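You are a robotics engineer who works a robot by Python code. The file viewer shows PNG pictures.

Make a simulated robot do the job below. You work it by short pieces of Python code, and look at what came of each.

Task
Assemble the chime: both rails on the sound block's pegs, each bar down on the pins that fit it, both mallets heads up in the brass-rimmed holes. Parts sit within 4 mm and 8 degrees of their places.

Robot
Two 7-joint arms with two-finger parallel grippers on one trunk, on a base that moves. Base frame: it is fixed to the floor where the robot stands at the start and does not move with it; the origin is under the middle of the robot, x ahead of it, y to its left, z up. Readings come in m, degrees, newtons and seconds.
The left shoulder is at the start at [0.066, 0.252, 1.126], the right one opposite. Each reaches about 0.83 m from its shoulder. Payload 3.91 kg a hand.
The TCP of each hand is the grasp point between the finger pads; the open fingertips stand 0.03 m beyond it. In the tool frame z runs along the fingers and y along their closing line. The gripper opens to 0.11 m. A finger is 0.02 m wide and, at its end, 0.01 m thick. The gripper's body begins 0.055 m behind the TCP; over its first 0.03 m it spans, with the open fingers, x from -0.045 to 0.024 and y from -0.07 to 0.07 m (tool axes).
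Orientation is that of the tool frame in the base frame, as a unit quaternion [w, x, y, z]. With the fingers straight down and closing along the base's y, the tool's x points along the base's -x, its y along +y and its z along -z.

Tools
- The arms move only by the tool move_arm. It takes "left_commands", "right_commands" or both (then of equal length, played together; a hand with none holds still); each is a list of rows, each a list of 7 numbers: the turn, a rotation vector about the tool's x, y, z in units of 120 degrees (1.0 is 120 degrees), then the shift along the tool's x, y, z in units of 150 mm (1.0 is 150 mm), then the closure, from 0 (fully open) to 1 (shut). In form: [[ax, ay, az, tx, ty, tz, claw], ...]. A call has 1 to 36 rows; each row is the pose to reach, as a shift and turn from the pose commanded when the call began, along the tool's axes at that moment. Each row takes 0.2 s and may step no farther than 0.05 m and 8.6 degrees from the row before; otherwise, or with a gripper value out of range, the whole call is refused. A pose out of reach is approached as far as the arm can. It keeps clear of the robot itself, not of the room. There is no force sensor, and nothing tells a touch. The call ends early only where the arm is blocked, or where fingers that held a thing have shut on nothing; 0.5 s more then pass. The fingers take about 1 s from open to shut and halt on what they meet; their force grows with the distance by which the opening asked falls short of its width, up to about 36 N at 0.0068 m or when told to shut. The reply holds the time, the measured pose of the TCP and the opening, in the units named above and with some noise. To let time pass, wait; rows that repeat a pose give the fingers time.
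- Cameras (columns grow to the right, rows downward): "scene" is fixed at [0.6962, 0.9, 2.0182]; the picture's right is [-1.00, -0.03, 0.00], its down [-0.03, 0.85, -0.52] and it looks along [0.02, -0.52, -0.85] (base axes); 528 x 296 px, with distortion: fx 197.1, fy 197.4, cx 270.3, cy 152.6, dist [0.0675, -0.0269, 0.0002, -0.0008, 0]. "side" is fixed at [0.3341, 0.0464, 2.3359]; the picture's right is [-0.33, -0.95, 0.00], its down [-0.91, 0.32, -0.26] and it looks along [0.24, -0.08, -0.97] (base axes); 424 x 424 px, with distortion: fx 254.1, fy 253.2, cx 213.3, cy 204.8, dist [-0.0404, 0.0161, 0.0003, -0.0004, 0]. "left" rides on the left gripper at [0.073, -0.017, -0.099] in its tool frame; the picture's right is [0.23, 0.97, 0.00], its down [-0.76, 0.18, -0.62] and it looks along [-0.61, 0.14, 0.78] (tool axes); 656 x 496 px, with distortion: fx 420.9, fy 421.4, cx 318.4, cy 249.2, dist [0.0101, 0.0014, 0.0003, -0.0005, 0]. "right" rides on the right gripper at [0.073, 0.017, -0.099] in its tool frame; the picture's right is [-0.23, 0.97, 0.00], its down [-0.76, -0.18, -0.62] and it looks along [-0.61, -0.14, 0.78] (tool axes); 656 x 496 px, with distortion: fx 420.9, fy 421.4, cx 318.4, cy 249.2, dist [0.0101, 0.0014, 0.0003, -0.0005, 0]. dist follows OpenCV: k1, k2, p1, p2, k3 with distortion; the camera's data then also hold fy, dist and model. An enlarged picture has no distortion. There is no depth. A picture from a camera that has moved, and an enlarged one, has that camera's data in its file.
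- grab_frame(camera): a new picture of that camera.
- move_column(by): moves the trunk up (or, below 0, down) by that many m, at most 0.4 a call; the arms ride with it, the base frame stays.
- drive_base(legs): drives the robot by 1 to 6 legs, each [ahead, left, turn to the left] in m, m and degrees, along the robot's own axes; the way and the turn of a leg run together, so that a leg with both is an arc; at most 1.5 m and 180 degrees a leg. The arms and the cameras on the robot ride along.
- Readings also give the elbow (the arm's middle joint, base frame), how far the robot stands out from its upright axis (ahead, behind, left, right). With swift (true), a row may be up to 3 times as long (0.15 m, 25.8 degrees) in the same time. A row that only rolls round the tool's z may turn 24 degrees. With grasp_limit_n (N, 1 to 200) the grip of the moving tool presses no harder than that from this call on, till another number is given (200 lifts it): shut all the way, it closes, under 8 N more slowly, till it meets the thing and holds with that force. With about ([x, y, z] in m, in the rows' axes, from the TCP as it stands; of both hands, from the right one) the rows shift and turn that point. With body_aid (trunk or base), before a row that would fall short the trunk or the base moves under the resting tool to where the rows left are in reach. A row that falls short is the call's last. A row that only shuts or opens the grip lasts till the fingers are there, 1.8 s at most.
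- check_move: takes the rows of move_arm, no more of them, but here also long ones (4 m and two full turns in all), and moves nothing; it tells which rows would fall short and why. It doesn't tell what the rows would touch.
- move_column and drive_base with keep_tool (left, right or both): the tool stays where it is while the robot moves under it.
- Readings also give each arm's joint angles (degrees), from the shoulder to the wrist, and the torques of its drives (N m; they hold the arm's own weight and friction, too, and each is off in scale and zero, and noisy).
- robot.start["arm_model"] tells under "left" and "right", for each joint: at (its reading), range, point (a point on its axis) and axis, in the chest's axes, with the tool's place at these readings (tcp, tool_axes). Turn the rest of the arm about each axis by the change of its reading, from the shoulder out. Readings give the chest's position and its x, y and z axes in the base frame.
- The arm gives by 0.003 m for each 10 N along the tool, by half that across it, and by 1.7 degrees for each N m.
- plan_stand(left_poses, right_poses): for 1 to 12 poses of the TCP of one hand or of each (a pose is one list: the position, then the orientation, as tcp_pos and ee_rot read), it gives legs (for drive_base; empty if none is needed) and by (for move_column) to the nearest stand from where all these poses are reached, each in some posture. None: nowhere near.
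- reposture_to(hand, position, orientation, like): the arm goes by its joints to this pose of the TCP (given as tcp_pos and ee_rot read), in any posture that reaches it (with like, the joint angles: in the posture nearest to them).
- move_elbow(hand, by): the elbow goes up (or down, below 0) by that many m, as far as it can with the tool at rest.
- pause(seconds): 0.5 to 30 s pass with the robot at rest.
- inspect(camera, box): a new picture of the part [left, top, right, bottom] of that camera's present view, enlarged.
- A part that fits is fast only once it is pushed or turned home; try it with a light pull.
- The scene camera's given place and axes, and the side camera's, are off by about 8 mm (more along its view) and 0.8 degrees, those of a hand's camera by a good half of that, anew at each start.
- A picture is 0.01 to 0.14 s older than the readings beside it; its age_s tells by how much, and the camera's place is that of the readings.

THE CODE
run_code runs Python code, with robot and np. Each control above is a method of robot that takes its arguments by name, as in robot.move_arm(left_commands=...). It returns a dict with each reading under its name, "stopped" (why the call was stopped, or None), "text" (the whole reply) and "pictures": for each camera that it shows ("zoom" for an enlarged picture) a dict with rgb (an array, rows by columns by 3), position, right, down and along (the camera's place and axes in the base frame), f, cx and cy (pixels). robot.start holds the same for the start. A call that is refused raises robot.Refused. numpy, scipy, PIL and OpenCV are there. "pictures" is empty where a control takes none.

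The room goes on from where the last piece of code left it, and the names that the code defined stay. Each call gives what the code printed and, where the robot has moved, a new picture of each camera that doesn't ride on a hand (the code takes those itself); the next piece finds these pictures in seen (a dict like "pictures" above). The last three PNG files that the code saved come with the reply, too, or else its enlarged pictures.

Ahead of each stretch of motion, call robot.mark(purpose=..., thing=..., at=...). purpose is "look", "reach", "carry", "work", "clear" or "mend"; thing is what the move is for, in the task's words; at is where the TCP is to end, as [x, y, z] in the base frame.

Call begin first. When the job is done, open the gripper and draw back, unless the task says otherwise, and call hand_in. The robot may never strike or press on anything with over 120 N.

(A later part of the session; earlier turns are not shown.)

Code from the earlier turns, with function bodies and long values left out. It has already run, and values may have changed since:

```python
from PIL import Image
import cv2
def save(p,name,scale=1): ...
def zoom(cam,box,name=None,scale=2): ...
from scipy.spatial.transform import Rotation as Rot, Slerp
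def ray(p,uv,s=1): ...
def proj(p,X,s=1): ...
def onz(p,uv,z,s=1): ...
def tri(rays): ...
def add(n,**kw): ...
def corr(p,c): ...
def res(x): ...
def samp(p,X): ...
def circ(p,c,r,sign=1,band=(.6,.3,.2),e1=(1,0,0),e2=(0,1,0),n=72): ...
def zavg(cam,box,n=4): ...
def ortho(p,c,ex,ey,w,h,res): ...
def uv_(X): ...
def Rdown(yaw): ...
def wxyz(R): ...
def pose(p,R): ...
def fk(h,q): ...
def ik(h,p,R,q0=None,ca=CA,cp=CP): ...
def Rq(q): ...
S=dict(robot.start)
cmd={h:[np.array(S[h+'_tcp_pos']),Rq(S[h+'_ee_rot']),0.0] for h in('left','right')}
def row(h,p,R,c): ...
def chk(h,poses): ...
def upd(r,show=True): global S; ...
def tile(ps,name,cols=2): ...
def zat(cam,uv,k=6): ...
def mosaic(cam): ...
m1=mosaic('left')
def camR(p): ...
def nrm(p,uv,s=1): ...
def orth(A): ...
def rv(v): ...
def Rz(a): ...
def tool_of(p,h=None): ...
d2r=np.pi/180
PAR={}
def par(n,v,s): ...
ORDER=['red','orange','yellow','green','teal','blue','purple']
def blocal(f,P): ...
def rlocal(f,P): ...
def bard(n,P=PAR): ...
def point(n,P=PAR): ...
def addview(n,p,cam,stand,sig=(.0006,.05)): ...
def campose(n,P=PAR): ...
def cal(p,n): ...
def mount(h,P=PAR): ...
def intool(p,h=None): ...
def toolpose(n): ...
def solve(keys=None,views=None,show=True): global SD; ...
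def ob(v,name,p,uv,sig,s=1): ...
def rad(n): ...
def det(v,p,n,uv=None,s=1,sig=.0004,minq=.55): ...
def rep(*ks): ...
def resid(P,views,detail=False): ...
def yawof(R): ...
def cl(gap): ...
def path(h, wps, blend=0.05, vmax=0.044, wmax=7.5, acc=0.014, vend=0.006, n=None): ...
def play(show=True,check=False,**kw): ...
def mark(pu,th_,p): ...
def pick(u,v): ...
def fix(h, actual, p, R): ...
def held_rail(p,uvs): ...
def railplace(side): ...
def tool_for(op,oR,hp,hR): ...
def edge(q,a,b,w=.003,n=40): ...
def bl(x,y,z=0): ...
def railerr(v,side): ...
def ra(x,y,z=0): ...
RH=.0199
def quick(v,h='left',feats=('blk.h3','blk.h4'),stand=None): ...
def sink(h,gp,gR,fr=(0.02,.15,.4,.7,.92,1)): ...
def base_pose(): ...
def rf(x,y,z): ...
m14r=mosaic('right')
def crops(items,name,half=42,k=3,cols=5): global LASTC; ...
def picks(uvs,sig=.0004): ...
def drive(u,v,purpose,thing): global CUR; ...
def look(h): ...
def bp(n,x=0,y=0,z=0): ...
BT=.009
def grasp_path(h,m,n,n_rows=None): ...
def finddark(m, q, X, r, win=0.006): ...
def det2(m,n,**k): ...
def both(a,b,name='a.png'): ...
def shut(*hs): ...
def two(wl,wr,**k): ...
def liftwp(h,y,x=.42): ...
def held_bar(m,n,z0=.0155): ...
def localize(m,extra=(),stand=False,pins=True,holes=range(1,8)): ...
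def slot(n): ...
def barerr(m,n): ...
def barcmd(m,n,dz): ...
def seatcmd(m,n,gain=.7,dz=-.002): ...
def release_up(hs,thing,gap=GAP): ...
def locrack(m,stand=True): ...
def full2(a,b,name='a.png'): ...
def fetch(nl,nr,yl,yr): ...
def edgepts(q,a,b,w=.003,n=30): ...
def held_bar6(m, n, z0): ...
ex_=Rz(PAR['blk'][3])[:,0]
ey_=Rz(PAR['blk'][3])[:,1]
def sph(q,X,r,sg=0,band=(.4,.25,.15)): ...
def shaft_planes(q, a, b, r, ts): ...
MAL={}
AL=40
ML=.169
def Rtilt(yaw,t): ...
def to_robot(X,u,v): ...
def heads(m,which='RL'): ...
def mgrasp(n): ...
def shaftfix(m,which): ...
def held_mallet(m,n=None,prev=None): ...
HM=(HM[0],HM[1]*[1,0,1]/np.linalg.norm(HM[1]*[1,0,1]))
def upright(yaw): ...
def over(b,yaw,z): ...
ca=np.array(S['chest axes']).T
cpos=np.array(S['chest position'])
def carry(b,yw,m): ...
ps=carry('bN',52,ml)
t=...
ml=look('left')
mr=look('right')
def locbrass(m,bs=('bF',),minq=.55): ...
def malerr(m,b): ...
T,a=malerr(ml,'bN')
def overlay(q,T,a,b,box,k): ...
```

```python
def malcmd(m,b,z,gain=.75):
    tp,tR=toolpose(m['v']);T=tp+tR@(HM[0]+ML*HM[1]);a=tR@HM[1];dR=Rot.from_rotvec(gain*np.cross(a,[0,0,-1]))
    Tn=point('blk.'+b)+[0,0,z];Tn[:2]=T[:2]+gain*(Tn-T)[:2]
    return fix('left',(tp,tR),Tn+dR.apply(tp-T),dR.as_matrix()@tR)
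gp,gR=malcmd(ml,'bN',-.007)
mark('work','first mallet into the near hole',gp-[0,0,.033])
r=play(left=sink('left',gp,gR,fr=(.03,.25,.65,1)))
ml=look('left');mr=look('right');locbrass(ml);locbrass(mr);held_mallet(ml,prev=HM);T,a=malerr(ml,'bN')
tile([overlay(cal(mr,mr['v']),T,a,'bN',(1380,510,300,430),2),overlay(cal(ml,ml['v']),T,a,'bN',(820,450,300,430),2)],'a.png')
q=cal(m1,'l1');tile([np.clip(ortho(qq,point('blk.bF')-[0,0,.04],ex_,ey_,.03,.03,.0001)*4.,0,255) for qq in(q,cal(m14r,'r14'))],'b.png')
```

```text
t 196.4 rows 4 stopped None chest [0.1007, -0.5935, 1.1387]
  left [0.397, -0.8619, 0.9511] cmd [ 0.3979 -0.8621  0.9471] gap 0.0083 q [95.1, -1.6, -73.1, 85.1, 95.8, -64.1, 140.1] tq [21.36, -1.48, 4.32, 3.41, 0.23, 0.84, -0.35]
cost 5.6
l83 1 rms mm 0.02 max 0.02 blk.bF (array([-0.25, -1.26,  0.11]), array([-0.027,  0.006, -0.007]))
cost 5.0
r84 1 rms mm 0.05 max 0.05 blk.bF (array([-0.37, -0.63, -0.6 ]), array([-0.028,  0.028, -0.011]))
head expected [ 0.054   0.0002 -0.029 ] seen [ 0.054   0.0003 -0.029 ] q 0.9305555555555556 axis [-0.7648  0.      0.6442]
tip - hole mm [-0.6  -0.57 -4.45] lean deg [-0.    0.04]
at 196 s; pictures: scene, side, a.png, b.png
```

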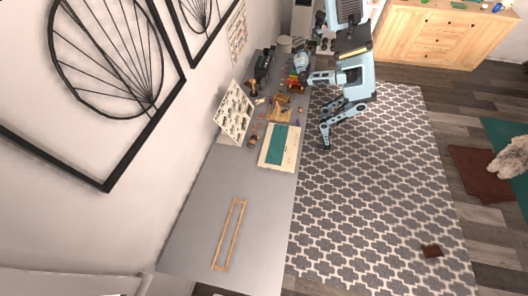

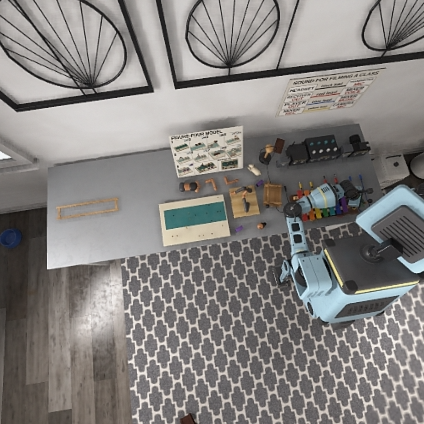

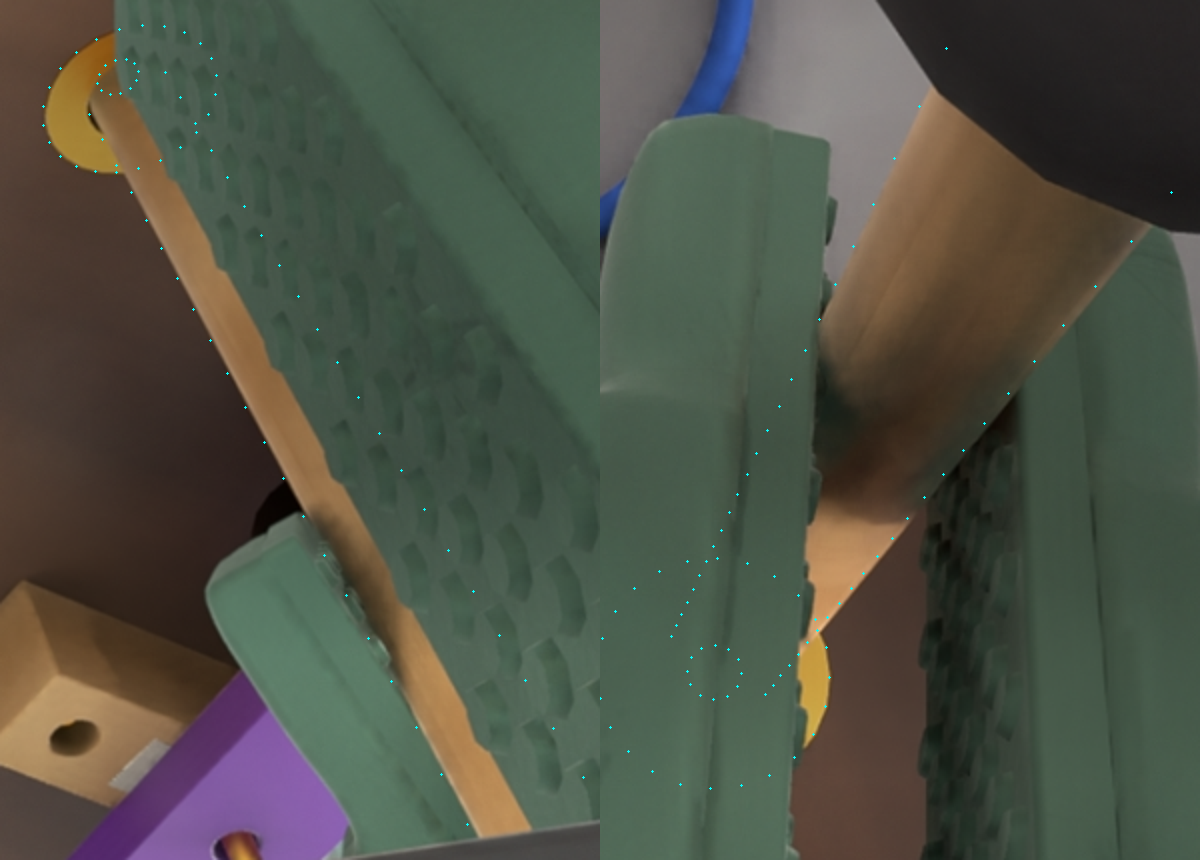

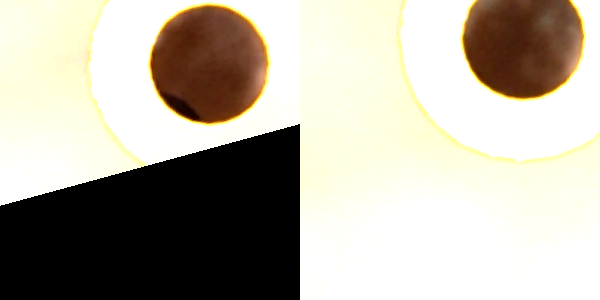

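```python
p0,R0,_=cmd['left'];g1=p0+.0004*ex_+.0003*ey_-[0,0,.014]
r=play(left=sink('left',g1,R0,fr=(.25,.65,1)))
lag=S['left_tcp_pos'][2]-g1[2];print('lag',lag)
if lag<.006:
    r=play(left=sink('left',g1-[0,0,.020],R0,fr=(.3,.6,.85,1)))
ml=look('left');mr=look('right');locbrass(mr);held_mallet(ml,prev=HM);T,a=malerr(ml,'bN');save(ml,'b.png',.5)
tile([overlay(cal(mr,mr['v']),T,a,'bN',(1380,510,300,430),2),overlay(cal(ml,ml['v']),T,a,'bN',(820,450,300,430),2)],'a.png')
```

```text
t 197.2 rows 3 stopped None chest [0.1009, -0.5936, 1.1386]
  left [0.3982, -0.8634, 0.9368] cmd [ 0.3983 -0.8619  0.9331] gap 0.0083 q [93.7, -1.5, -73.8, 84.4, 95.1, -63.5, 138.8] tq [22.19, -2.42, 5.5, 3.44, 0.27, 1.01, -0.42]
lag 0.0036881769996116587
t 198.3 rows 4 stopped None chest [0.1007, -0.5937, 1.1387]
  left [0.3982, -0.8619, 0.9161] cmd [ 0.3983 -0.8619  0.9131] gap 0.0083 q [91.6, -1.3, -74.6, 83.7, 94.2, -62.5, 136.9] tq [20.37, -1.02, 4.48, 3.47, 0.18, 0.7, -0.43]
cost 5.2
r86 1 rms mm 0.05 max 0.05 blk.bF (array([-0.4 , -0.64, -0.64]), array([-0.029,  0.03 , -0.01 ]))
head expected [ 0.054   0.0002 -0.029 ] seen [ 0.0539  0.0004 -0.0289] q 0.9861111111111112 axis [-0.7648  0.      0.6442]
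tip - hole mm [ -2.29   0.6  -39.42] lean deg [ 0.03 -0.06]
at 198 s; pictures: scene, side, b.png, a.png
```

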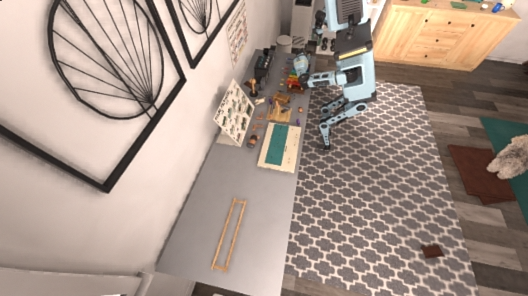

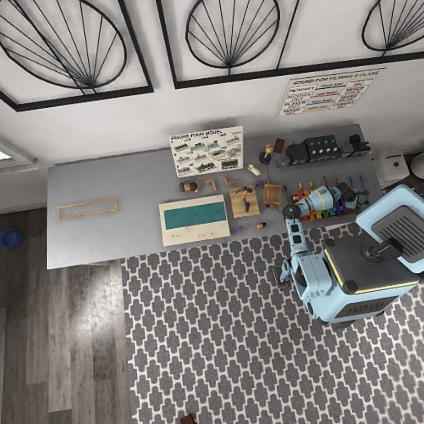

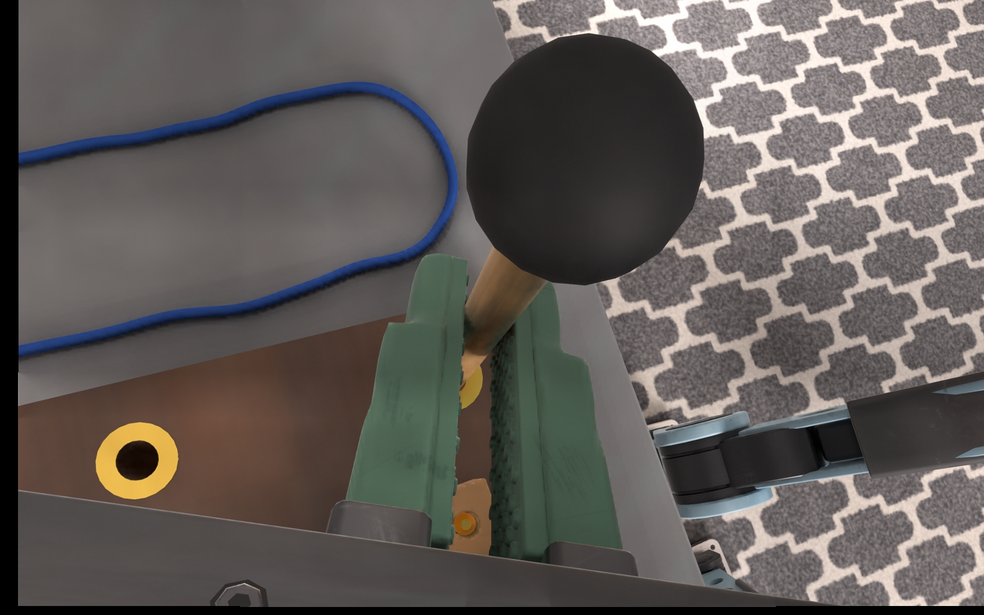

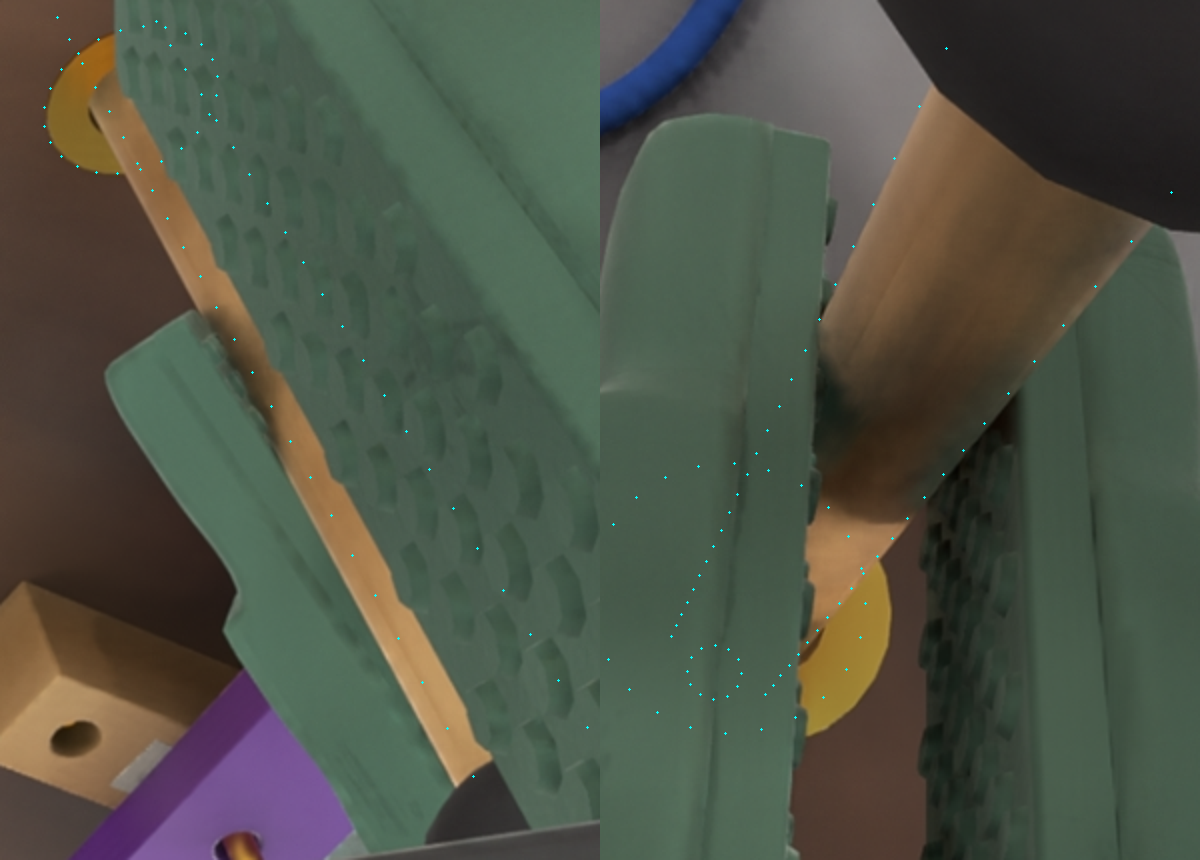

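```python
locbrass(ml);malerr(ml,'bN')
p0,R0,_=cmd['left']
r=play(left=sink('left',p0-[0,0,.004],R0,fr=(.6,1)))
ml=look('left');mr2=look('right');locbrass(ml);locbrass(mr2);held_mallet(ml,prev=HM);T,a=malerr(ml,'bN')
tile([overlay(cal(mr2,mr2['v']),T,a,'bN',(1380,510,300,430),2),overlay(cal(ml,ml['v']),T,a,'bN',(820,450,300,430),2)],'a.png')
```

```text
cost 8.3
l85 1 rms mm 0.02 max 0.02 blk.bF (array([ 1.15, -1.5 ,  0.5 ]), array([-0.027, -0.025, -0.003]))
tip - hole mm [ -0.73  -0.71 -38.92] lean deg [ 0.06 -0.08]
t 198.9 rows 2 stopped None chest [0.1004, -0.5933, 1.1387]
  left [0.3982, -0.8614, 0.916] cmd [ 0.3983 -0.8619  0.9091] gap 0.0083 q [91.5, -1.2, -74.5, 83.7, 94.2, -62.4, 136.7] tq [17.98, 0.38, 2.48, 2.34, -0.16, 0.08, -0.48]
cost 8.3
l87 1 rms mm 0.02 max 0.02 blk.bF (array([ 0.34, -2.03,  0.36]), array([-0.03 , -0.01 , -0.006]))
cost 5.0
r88 1 rms mm 0.05 max 0.05 blk.bF (array([-0.36, -0.62, -0.59]), array([-0.028,  0.027, -0.011]))
head expected [ 0.054   0.0002 -0.029 ] seen [ 0.054   0.0004 -0.0289] q 0.9583333333333334 axis [-0.7648  0.      0.6442]
tip - hole mm [ -0.72  -0.73 -39.03] lean deg [ 0.04 -0.32]
at 199 s; pictures: scene, side, a.png
```

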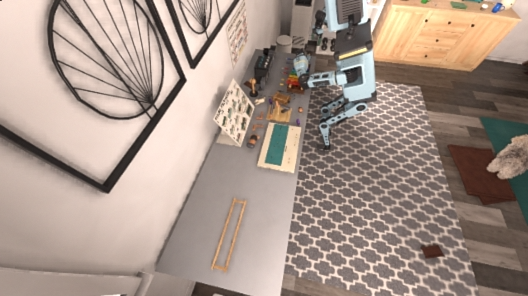

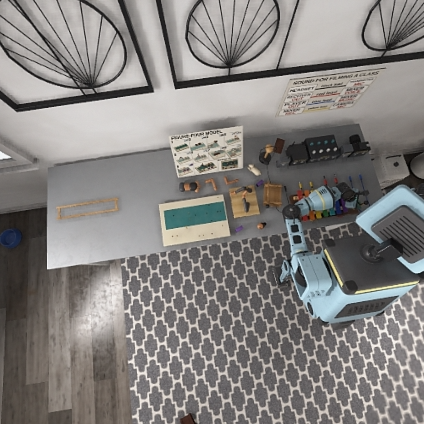

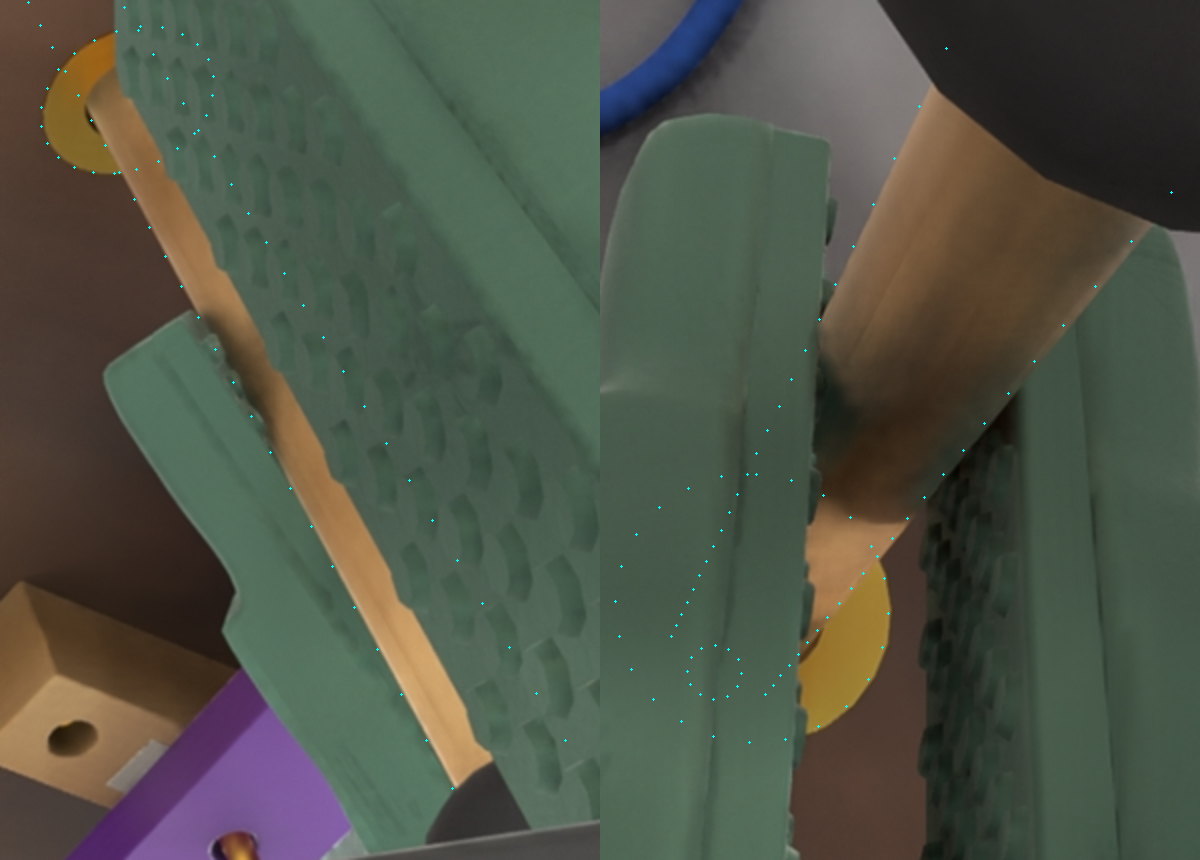

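```python
tp,tR=mgrasp('L');tpR,_=mgrasp('R')
gp=np.array([0.6009,-0.4668,0.837])+(tp-tpR);gR=Rot.from_rotvec(np.radians([.1,-.15,0]))*tR
p0,R0,_=cmd['left'];g=cl(.036);back=p0-R0.apply([0,0,.075])
mark('clear','first mallet',back)
r=play(left=[(p0+[0,0,.003],R0,g)]*1)
print(S['left_finger_gap']);assert S['left_finger_gap']>.028
sl=Slerp([0,1],Rot.concatenate([R0,gR]))
ps=path('left',[(back,R0,g),(np.r_[(.6*back+.4*gp)[:2],.99],sl(.45),g),(np.r_[gp[:2],.955],gR,cl(.031)),(gp+[0,0,.045],gR,cl(.031))],blend=.03)
hd_=point('blk.bN')+[0,0,.13]
print([round(float(min(np.linalg.norm((p+R.apply(k)-hd_)[:2]) for k in([0,.028,.027],[0,-.028,.027],[.09,-.017,-.1],[.024,.056,-.055],[.024,-.056,-.055]))),3) for p,R,c in ps[:12]])
mark('reach','second mallet',gp)
r=play(left=ps)
ml=look('left');save(ml,'a.png',.5);sh=shaftfix(ml,'L')
tp_,tR_=toolpose(ml['v']);print(tp_-tp,(Rot.from_matrix(tR_)*tR.inv()).as_rotvec()/d2r,S['left_elbow'])
z_=zoom('scene',[255,50,335,125],'b.png')
```

```text
t 199.7 rows 1 stopped None chest [0.1008, -0.5938, 1.1386]
  left [0.3974, -0.8602, 0.9145] cmd [ 0.3983 -0.8619  0.9121] gap 0.0364 q [91.5, -1.2, -74.7, 83.7, 94.2, -62.7, 136.9] tq [22.6, -1.25, 5.33, 3.62, 0.35, 0.78, -0.44]
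0.0364
[0.028, 0.036, 0.057, 0.08, 0.103, 0.127, 0.151, 0.173, 0.195, 0.218, 0.242, 0.268]
t 204.6 rows 22 stopped None chest [0.1028, -0.5934, 1.1379]
  left [0.6274, -0.4068, 0.8846] cmd [ 0.628  -0.4068  0.8821] gap 0.0304 q [95.6, 67.0, -83.3, 122.3, 43.2, -55.4, 54.1] tq [16.13, 7.63, 5.22, 2.37, -0.3, 0.53, -0.31]
shift [-0.0001 -0.0002  0.0004] 0.8214285714285714 84
[0.     0.0001 0.0437] [-0.0904 -0.7902 -0.1811] [0.3694, -0.0898, 1.0694]
at 205 s; pictures: scene, side, a.png, b.png
```

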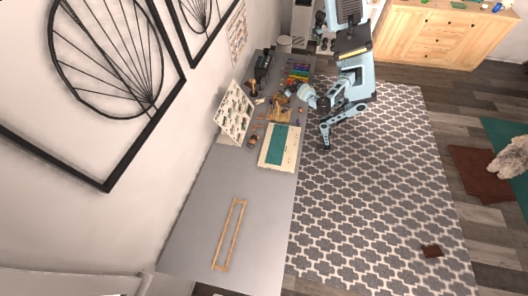

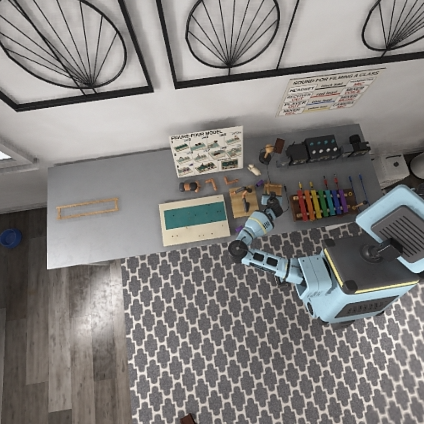

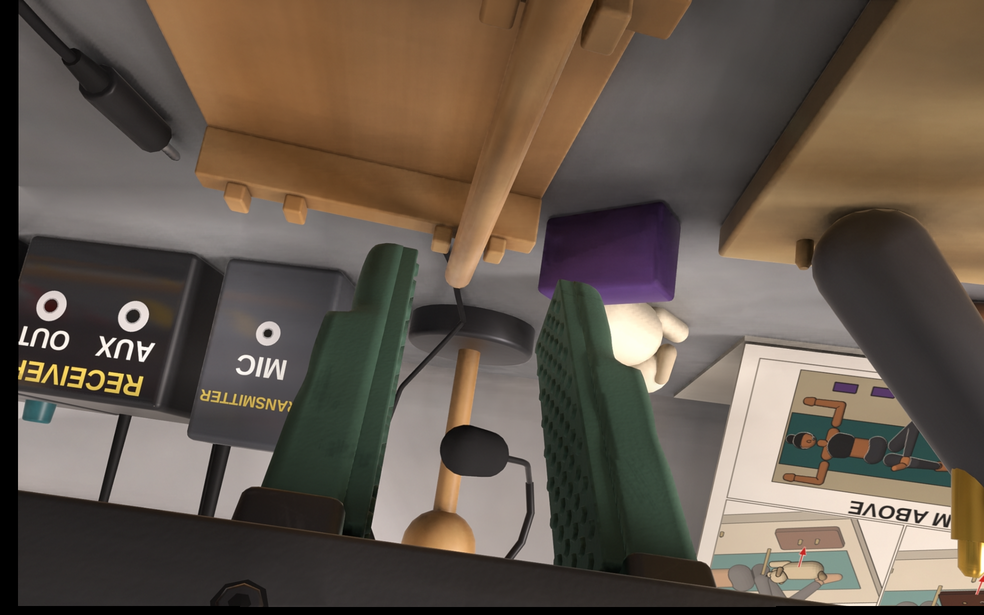

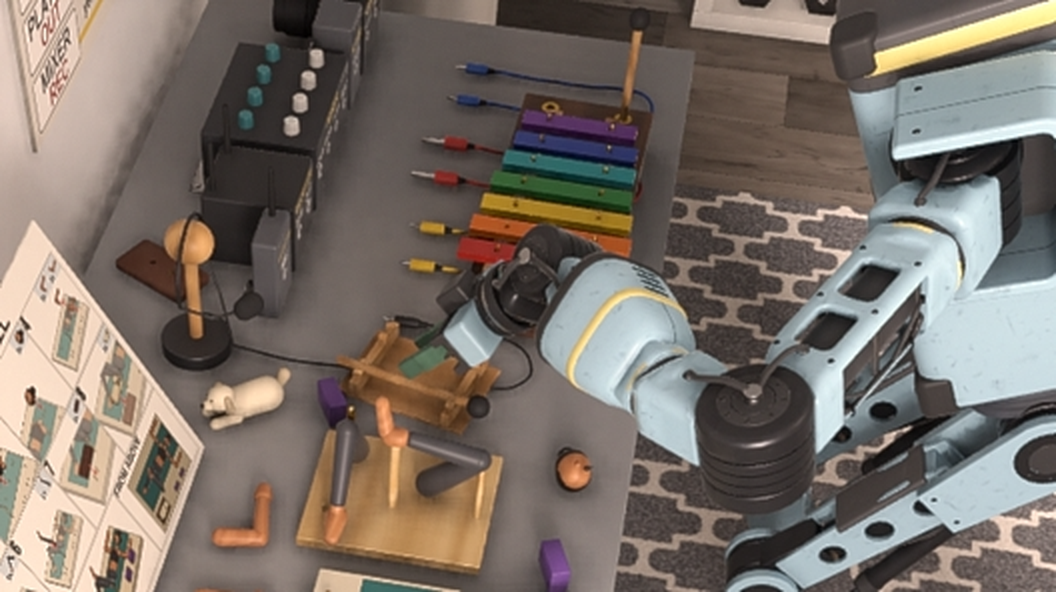

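```python
gp,gR=fix('left',toolpose(ml['v']),tp+sh,tR);gR=Slerp([0,1],Rot.concatenate([cmd['left'][1],gR]))(.5)
r=play(left=sink('left',gp,gR,fr=(.15,.45,.75,.93,1))+[(gp,gR,1.)]);assert .007<S['left_finger_gap']<.011
ml=look('left');HM=held_mallet(ml,'L');assert np.linalg.norm(HM[0]-[.054,0,-.029])<.004
HM=(HM[0],HM[1]*[1,0,1]/np.linalg.norm(HM[1]*[1,0,1]))
ps=carry('bF',60,ml)
t=robot.check_move(left_commands=[row('left',*x) for x in ps+[(ps[-1][0]-[0,0,z],ps[-1][1],1) for z in(.025,.05)]])['text'];assert 'every row' in t,t
mark('carry','second mallet',ps[-1][0]-[0,0,.045])
r=play(left=ps)
ml=look('left');mr=look('right');save(ml,'a.png',.5);held_mallet(ml,prev=HM)
locbrass(ml,('bN',),.45);locbrass(mr);T,a=malerr(ml,'bF')
tile([overlay(cal(mr,mr['v']),T,a,'bF',(1190,760,200,240),3),overlay(cal(ml,ml['v']),T,a,'bF',(820,450,300,430),2)],'b.png')
```

```text
t 206.5 rows 6 stopped None chest [0.1028, -0.5934, 1.1376]
  left [0.6276, -0.4077, 0.8428] cmd [ 0.6279 -0.4072  0.8388] gap 0.0084 q [92.9, 65.2, -86.8, 119.1, 37.7, -51.3, 57.0] tq [16.98, 8.42, 5.57, 2.5, -0.25, 0.51, -0.38]
head expected [ 0.0541 -0.0005 -0.0274] seen [ 0.0554  0.0003 -0.0276] q 0.9861111111111112 axis [-0.7642  0.0034  0.645 ]
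lowest tip over chime 0.06344669522504798
t 211.3 rows 22 stopped None chest [0.1024, -0.5941, 1.137]
  left [0.4845, -0.8785, 0.9637] cmd [ 0.4851 -0.878   0.96  ] gap 0.0084 q [98.6, -4.5, -69.2, 68.6, 98.7, -65.7, 133.1] tq [25.41, -0.98, 5.2, 3.83, 0.34, 0.69, -0.35]
head expected [ 0.0554  0.0003 -0.0276] seen [ 0.0553  0.0004 -0.0276] q 0.9722222222222222 axis [-0.7642  0.      0.645 ]
cost 5.1
l91 1 rms mm 0.03 max 0.03 blk.bN (array([-0.16, -1.09,  0.1 ]), array([-0.026,  0.006,  0.013]))
cost 5.1
r92 1 rms mm 0.05 max 0.05 blk.bF (array([-0.38, -0.63, -0.62]), array([-0.029,  0.028, -0.01 ]))
tip - hole mm [-1.69 -2.39  7.49] lean deg [-0.09 -0.42]
at 211 s; pictures: scene, side, a.png, b.png
```

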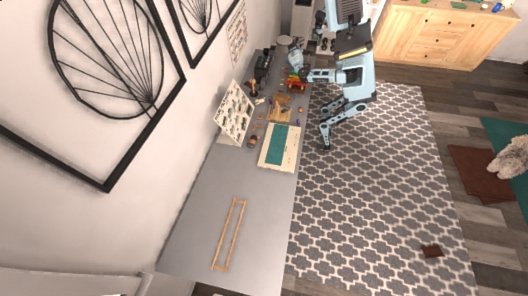

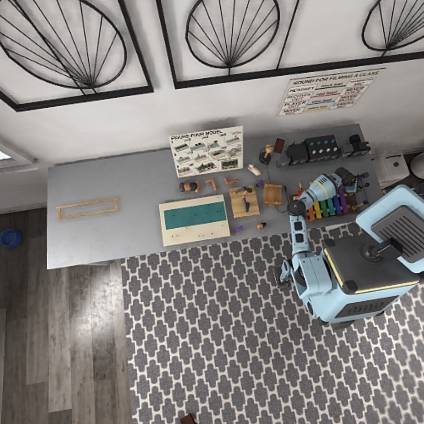

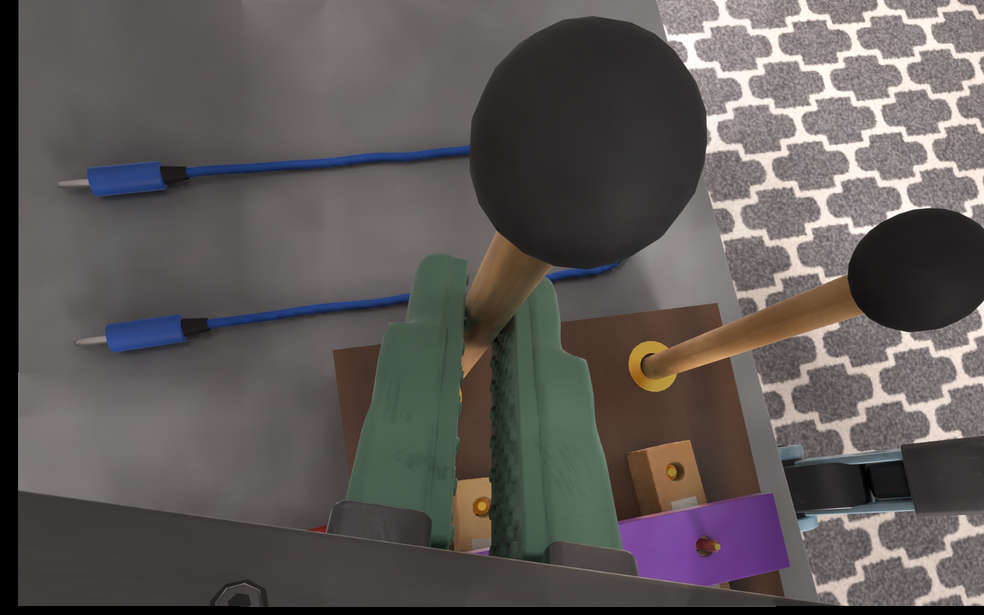

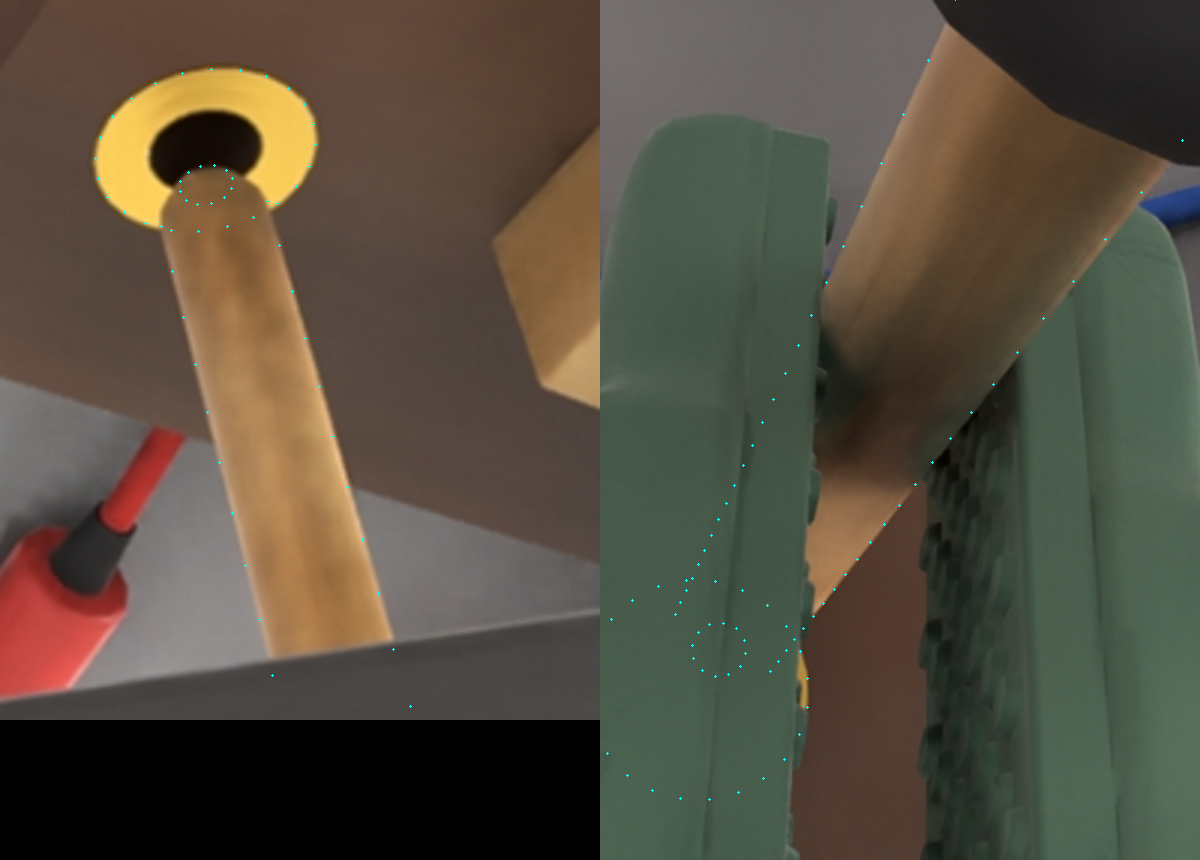

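```python
gp,gR=malcmd(ml,'bF',-.007,gain=.8);t0=S['left_joint torques'][0]
mark('work','second mallet into the far hole',gp-[0,0,.033])
r=play(left=sink('left',gp,gR,fr=(.05,.3,.7,1)))
ml=look('left');locbrass(ml,('bN',),.45);H,_=held_mallet(ml,prev=HM);T,a=malerr(ml,'bF');dep=point('blk.bF')[2]-T[2]
if dep>.004 and np.linalg.norm(H-HM[0])<.0008 and t0-S['left_joint torques'][0]<3.5:
    p0,R0,_=cmd['left']
    r=play(left=sink('left',p0-[0,0,.039-dep+.002],R0,fr=(.12,.35,.6,.8,.94,1)))
    ml=look('left');locbrass(ml,('bN',),.45);held_mallet(ml,prev=HM);T,a=malerr(ml,'bF')
mr=look('right');locbrass(mr,minq=.45);save(ml,'a.png',.5)
tile([overlay(cal(mr,mr['v']),T,a,'bF',(1190,760,200,240),3)],'b.png',1)
```

```text
t 212.5 rows 4 stopped None chest [0.1024, -0.5941, 1.137]
  left [0.4862, -0.8767, 0.9494] cmd [ 0.4866 -0.8771  0.9456] gap 0.0084 q [97.2, -4.3, -69.5, 68.0, 98.3, -65.3, 131.6] tq [24.64, -1.14, 4.87, 3.87, 0.36, 0.8, -0.35]
cost 7.4
l93 1 rms mm 0.03 max 0.03 blk.bN (array([-0.37, -1.76,  0.24]), array([-0.032,  0.013,  0.017]))
head expected [ 0.0554  0.0003 -0.0276] seen [ 0.0553  0.0004 -0.0276] q 0.9444444444444444 axis [-0.7642  0.      0.645 ]
tip - hole mm [-0.22  0.19 -7.7 ] lean deg [-0.03 -0.43]
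t 214.0 rows 6 stopped None chest [0.1024, -0.594, 1.1369]
  left [0.4857, -0.8762, 0.9166] cmd [ 0.4866 -0.8771  0.9123] gap 0.0084 q [94.9, -4.1, -71.8, 66.7, 98.5, -62.8, 128.7] tq [23.6, -0.1, 4.49, 3.91, 0.28, 0.61, -0.43]
cost 11.3
l94 1 rms mm 0.03 max 0.03 blk.bN (array([-0.52, -2.78,  0.39]), array([-0.032,  0.017,  0.019]))
head expected [ 0.0554  0.0003 -0.0276] seen [ 0.0554  0.0004 -0.0275] q 1.0 axis [-0.7642  0.      0.645 ]
tip - hole mm [ -1.36  -0.03 -40.72] lean deg [-0.09 -0.44]
cost 5.0
r95 1 rms mm 0.05 max 0.05 blk.bF (array([-0.37, -0.63, -0.61]), array([-0.028,  0.028, -0.011]))
at 214 s; pictures: scene, side, a.png, b.png
```

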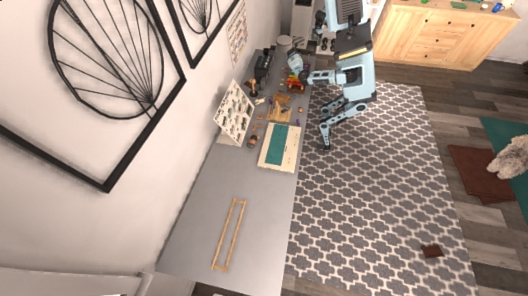

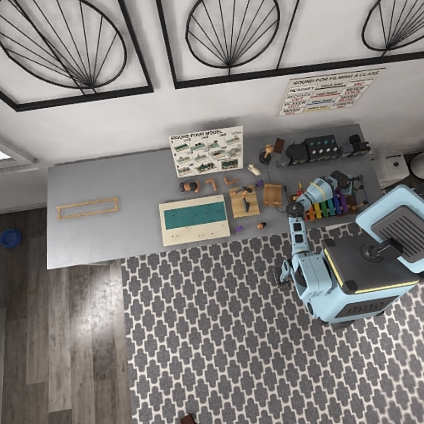

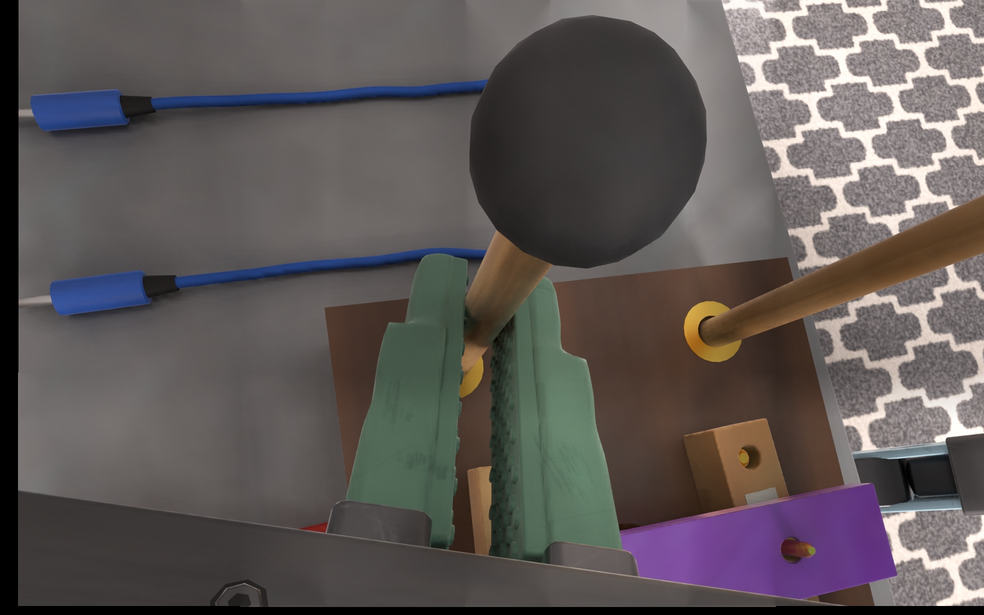

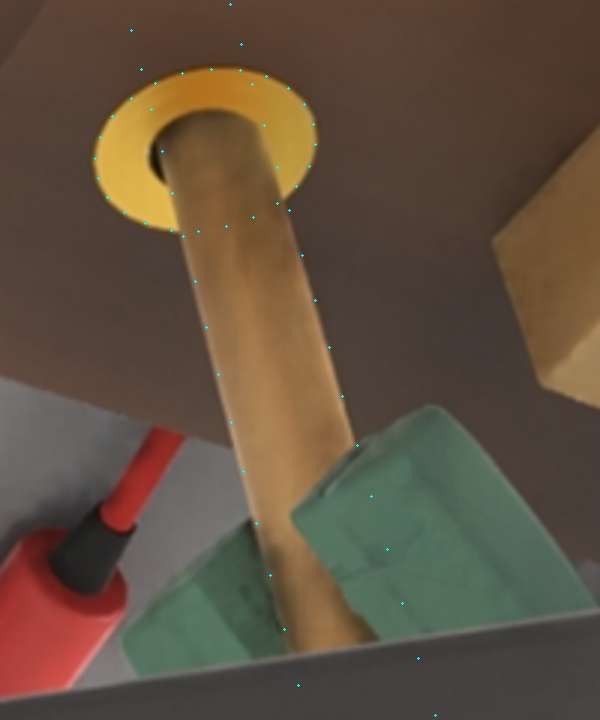

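```python
p0,R0,_=cmd['left'];g=cl(.036);back=p0-R0.apply([0,0,.08]);end=rf(.35,.02,1.08)
mark('clear','second mallet',end)
r=play(left=[(p0,R0,g)]);assert S['left_finger_gap']>.028
ps=path('left',[(back,R0,g),(end,Rdown(base_pose()[1]/d2r-5),0.)],blend=.03)
print(min(np.linalg.norm(p+R.apply(k)-point('blk.'+b)-[0,0,.13]) for k in([0,.07,.027],[0,-.07,.027],[.09,-.017,-.1],[.024,.056,-.055],[.024,-.056,-.055]) for p,R,c in ps[3:] for b in('bF','bN')))
r=play(left=ps)
ml=look('left');mr=look('right');save(ml,'a.png',2/3)
sF_=zoom('scene',[268,48,322,98],'b.png');zF_=zoom('side',[286,160,372,240],'c.png')
```

```text
t 214.5 rows 1 stopped None chest [0.1024, -0.594, 1.1369]
  left [0.4857, -0.8761, 0.9163] cmd [ 0.4866 -0.8771  0.9123] gap 0.0365 q [95.0, -4.0, -72.0, 66.9, 98.2, -62.7, 129.4] tq [24.0, -1.99, 5.15, 3.54, 0.4, 0.64, -0.42]
0.06893422879024373
t 218.6 rows 17 stopped None chest [0.1018, -0.5948, 1.1364]
  left [0.4007, -0.6298, 1.0844] cmd [ 0.4019 -0.6301  1.08  ] gap 0.1085 q [131.6, 17.2, -76.6, 116.0, 109.3, -99.5, 96.8] tq [20.32, 4.6, 4.83, -0.35, -0.04, 0.17, -0.33]
at 219 s; pictures: scene, side, a.png, b.png, c.png
```

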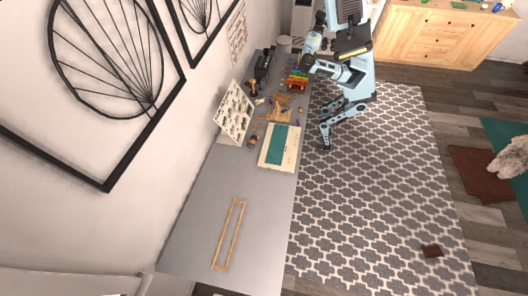

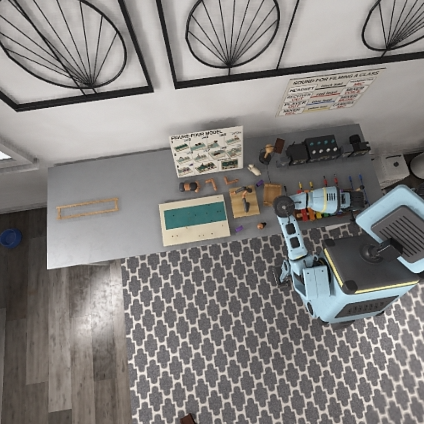

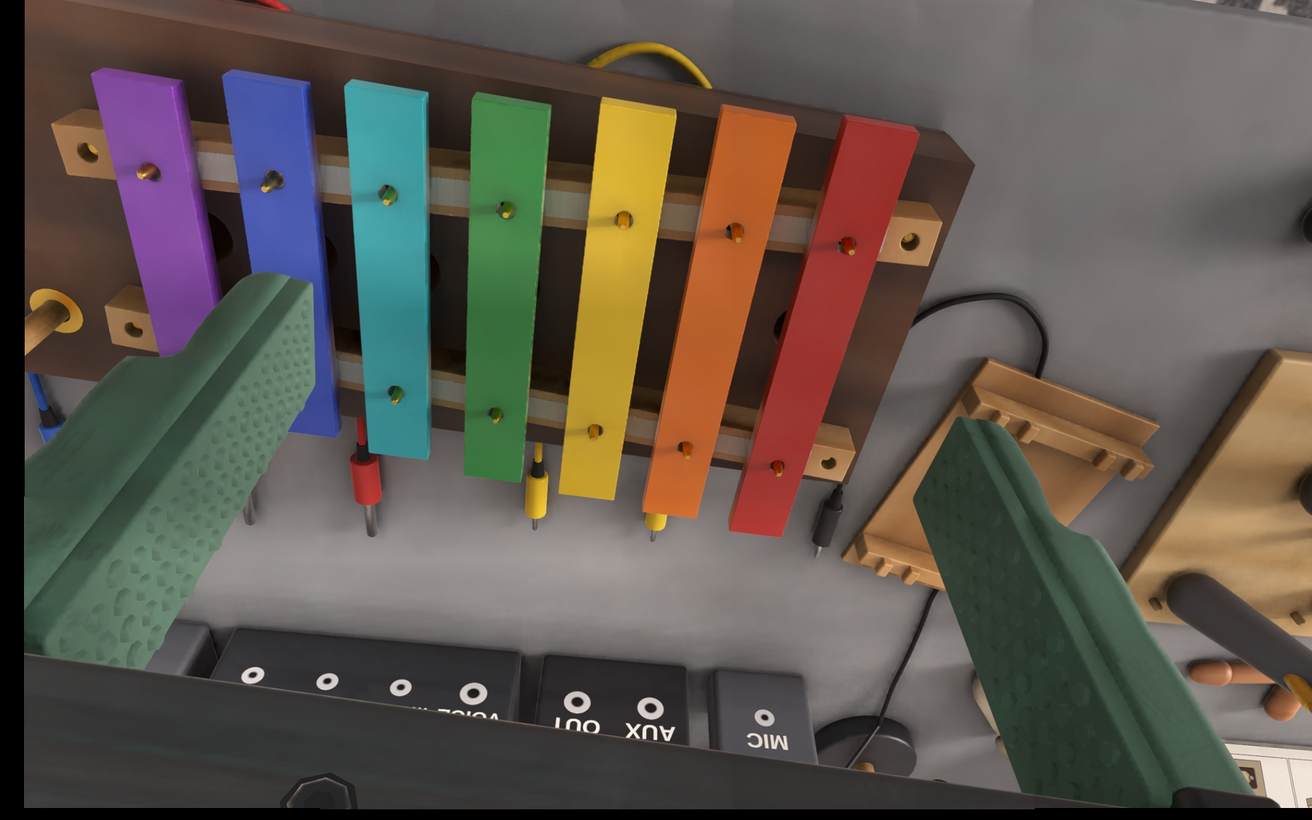

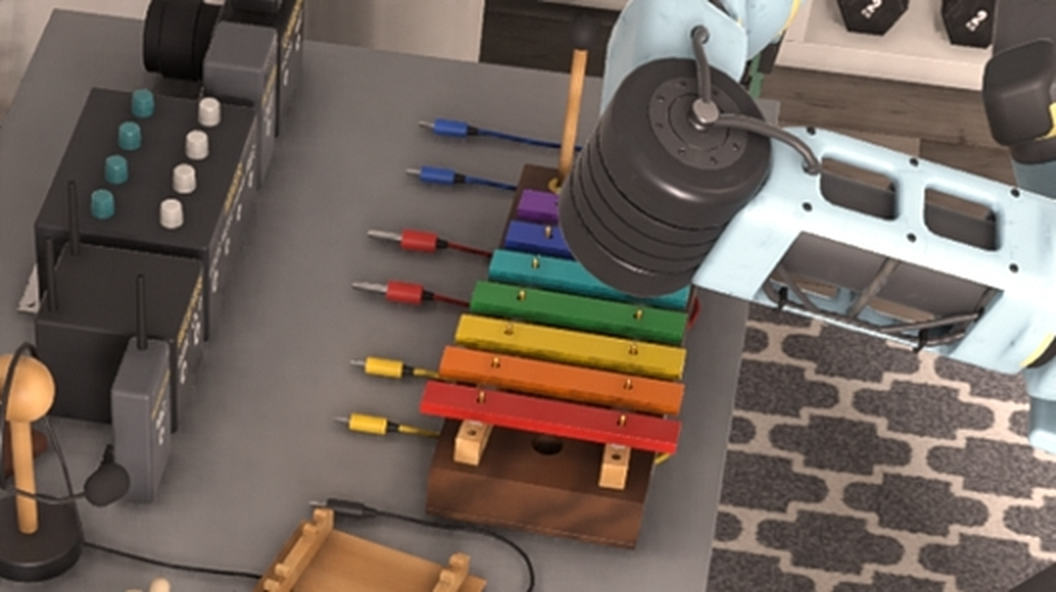

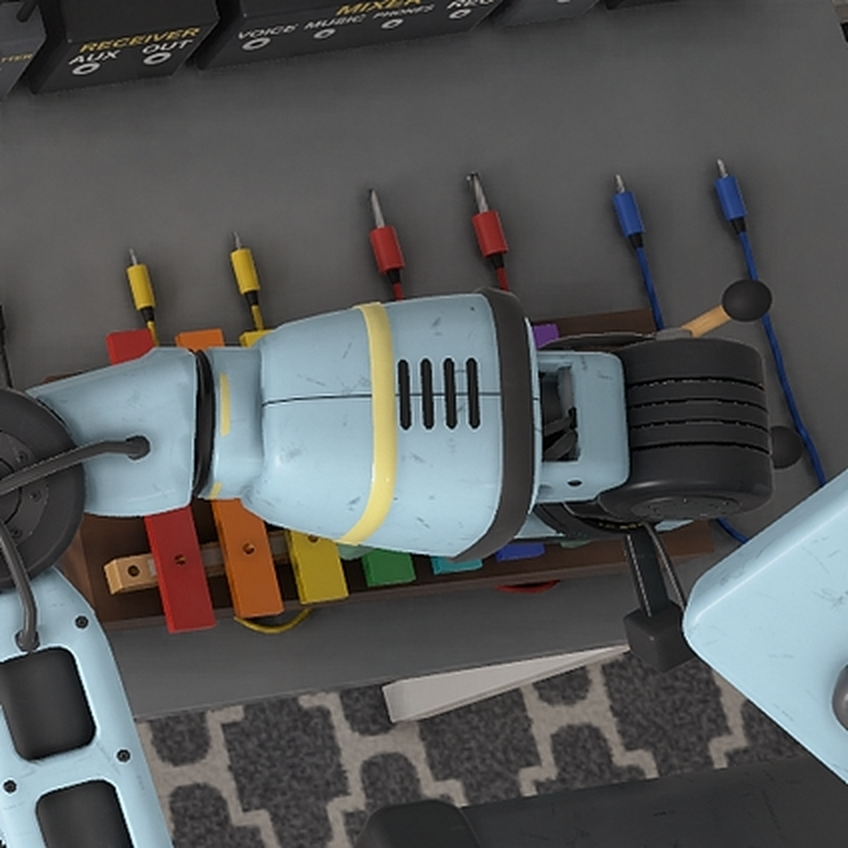

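```python
localize(ml,holes=());localize(ml,holes=());locbrass(mr,minq=.45)
q=cal(ml,ml['v']);im=ml['rgb'].copy()
for i,n in enumerate(ORDER):
    y=(3-i)*.04195;L=bard(n)/.552/2;z=RH+BT
    cv2.polylines(im,[np.round(proj(q,np.array([bl(a*L,y+b*.013,z) for a,b in((1,1),(1,-1),(-1,-1),(-1,1))]))).astype(np.int32)],True,(255,255,255),1)
    s=1 if i<4 else -1;print(n,'edge offset mm, yaw deg',edge(q,bl(-.06,y+s*.013,z),bl(0,y+s*.013,z)))
Image.fromarray(im[:900,:1500]).save('a.png')
qs=cal(zF_,'side');qr=cal(mr,mr['v'])
for b,uv in(('bF',(747,300)),('bN',(779,447))):
    X=onz(qs,uv,PAR['blk'][2]+.1295,2);d=Rz(PAR['blk'][3]).T@(X-point('blk.'+b));print(b,'head offset mm',(d*1000).round(1),'lean',np.degrees(np.hypot(*d[:2])/.148))
print('far head',Rz(PAR['blk'][3]).T@(tri([ray(qs,(747,300),2),ray(cal(sF_,'scene'),(583,36),2)])[0]-point('blk.bF')))
save(mr,'b.png',.5)
tile([robot.start['pictures']['side']['rgb'][110:280],seen['side']['rgb'][110:280]],'c.png',1);Image.open('c.png').resize((1272,1020),Image.LANCZOS).save('c.png')
```

```text
l96 6 rms mm 0.45 max 0.93 rF.p6 (array([-0.22, -0.92,  0.77]), array([-0.064, -0.019,  0.093]))
    ['blk.bF', 'rF.p2', 'rF.p3', 'rF.p6', 'rN.p6', 'rN.p7']
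l96 9 rms mm 0.43 max 1.07 rF.p6 (array([-0.68, -1.22,  0.66]), array([-0.059, -0.038,  0.173]))
    ['blk.bF', 'rF.p2', 'rF.p3', 'rF.p6', 'rN.p6', 'rN.p7', 'rN.p3', 'rN.p4', 'rN.p5']
cost 5.0
r97 1 rms mm 0.05 max 0.05 blk.bF (array([-0.38, -0.61, -0.61]), array([-0.028,  0.028, -0.01 ]))
red edge offset mm, yaw deg (np.float64(0.48), np.float64(0.627), np.float64(0.975))
orange edge offset mm, yaw deg (np.float64(1.17), np.float64(0.26), np.float64(1.0))
yellow edge offset mm, yaw deg (np.float64(-0.14), np.float64(0.591), np.float64(1.0))
green edge offset mm, yaw deg (np.float64(0.37), np.float64(0.39), np.float64(1.0))
teal edge offset mm, yaw deg (np.float64(1.13), np.float64(0.274), np.float64(1.0))
blue edge offset mm, yaw deg (np.float64(-1.22), np.float64(0.385), np.float64(0.95))
purple edge offset mm, yaw deg (np.float64(-0.43), np.float64(0.492), np.float64(1.0))
bF head offset mm [ -0.4  -0.4 129.3] lean 0.2309752354129892
bN head offset mm [  1.1   4.4 129.3] lean 1.7591591218400164
far head [-0.0004 -0.0025  0.1258]
at 219 s; pictures: a.png, b.png, c.png
```

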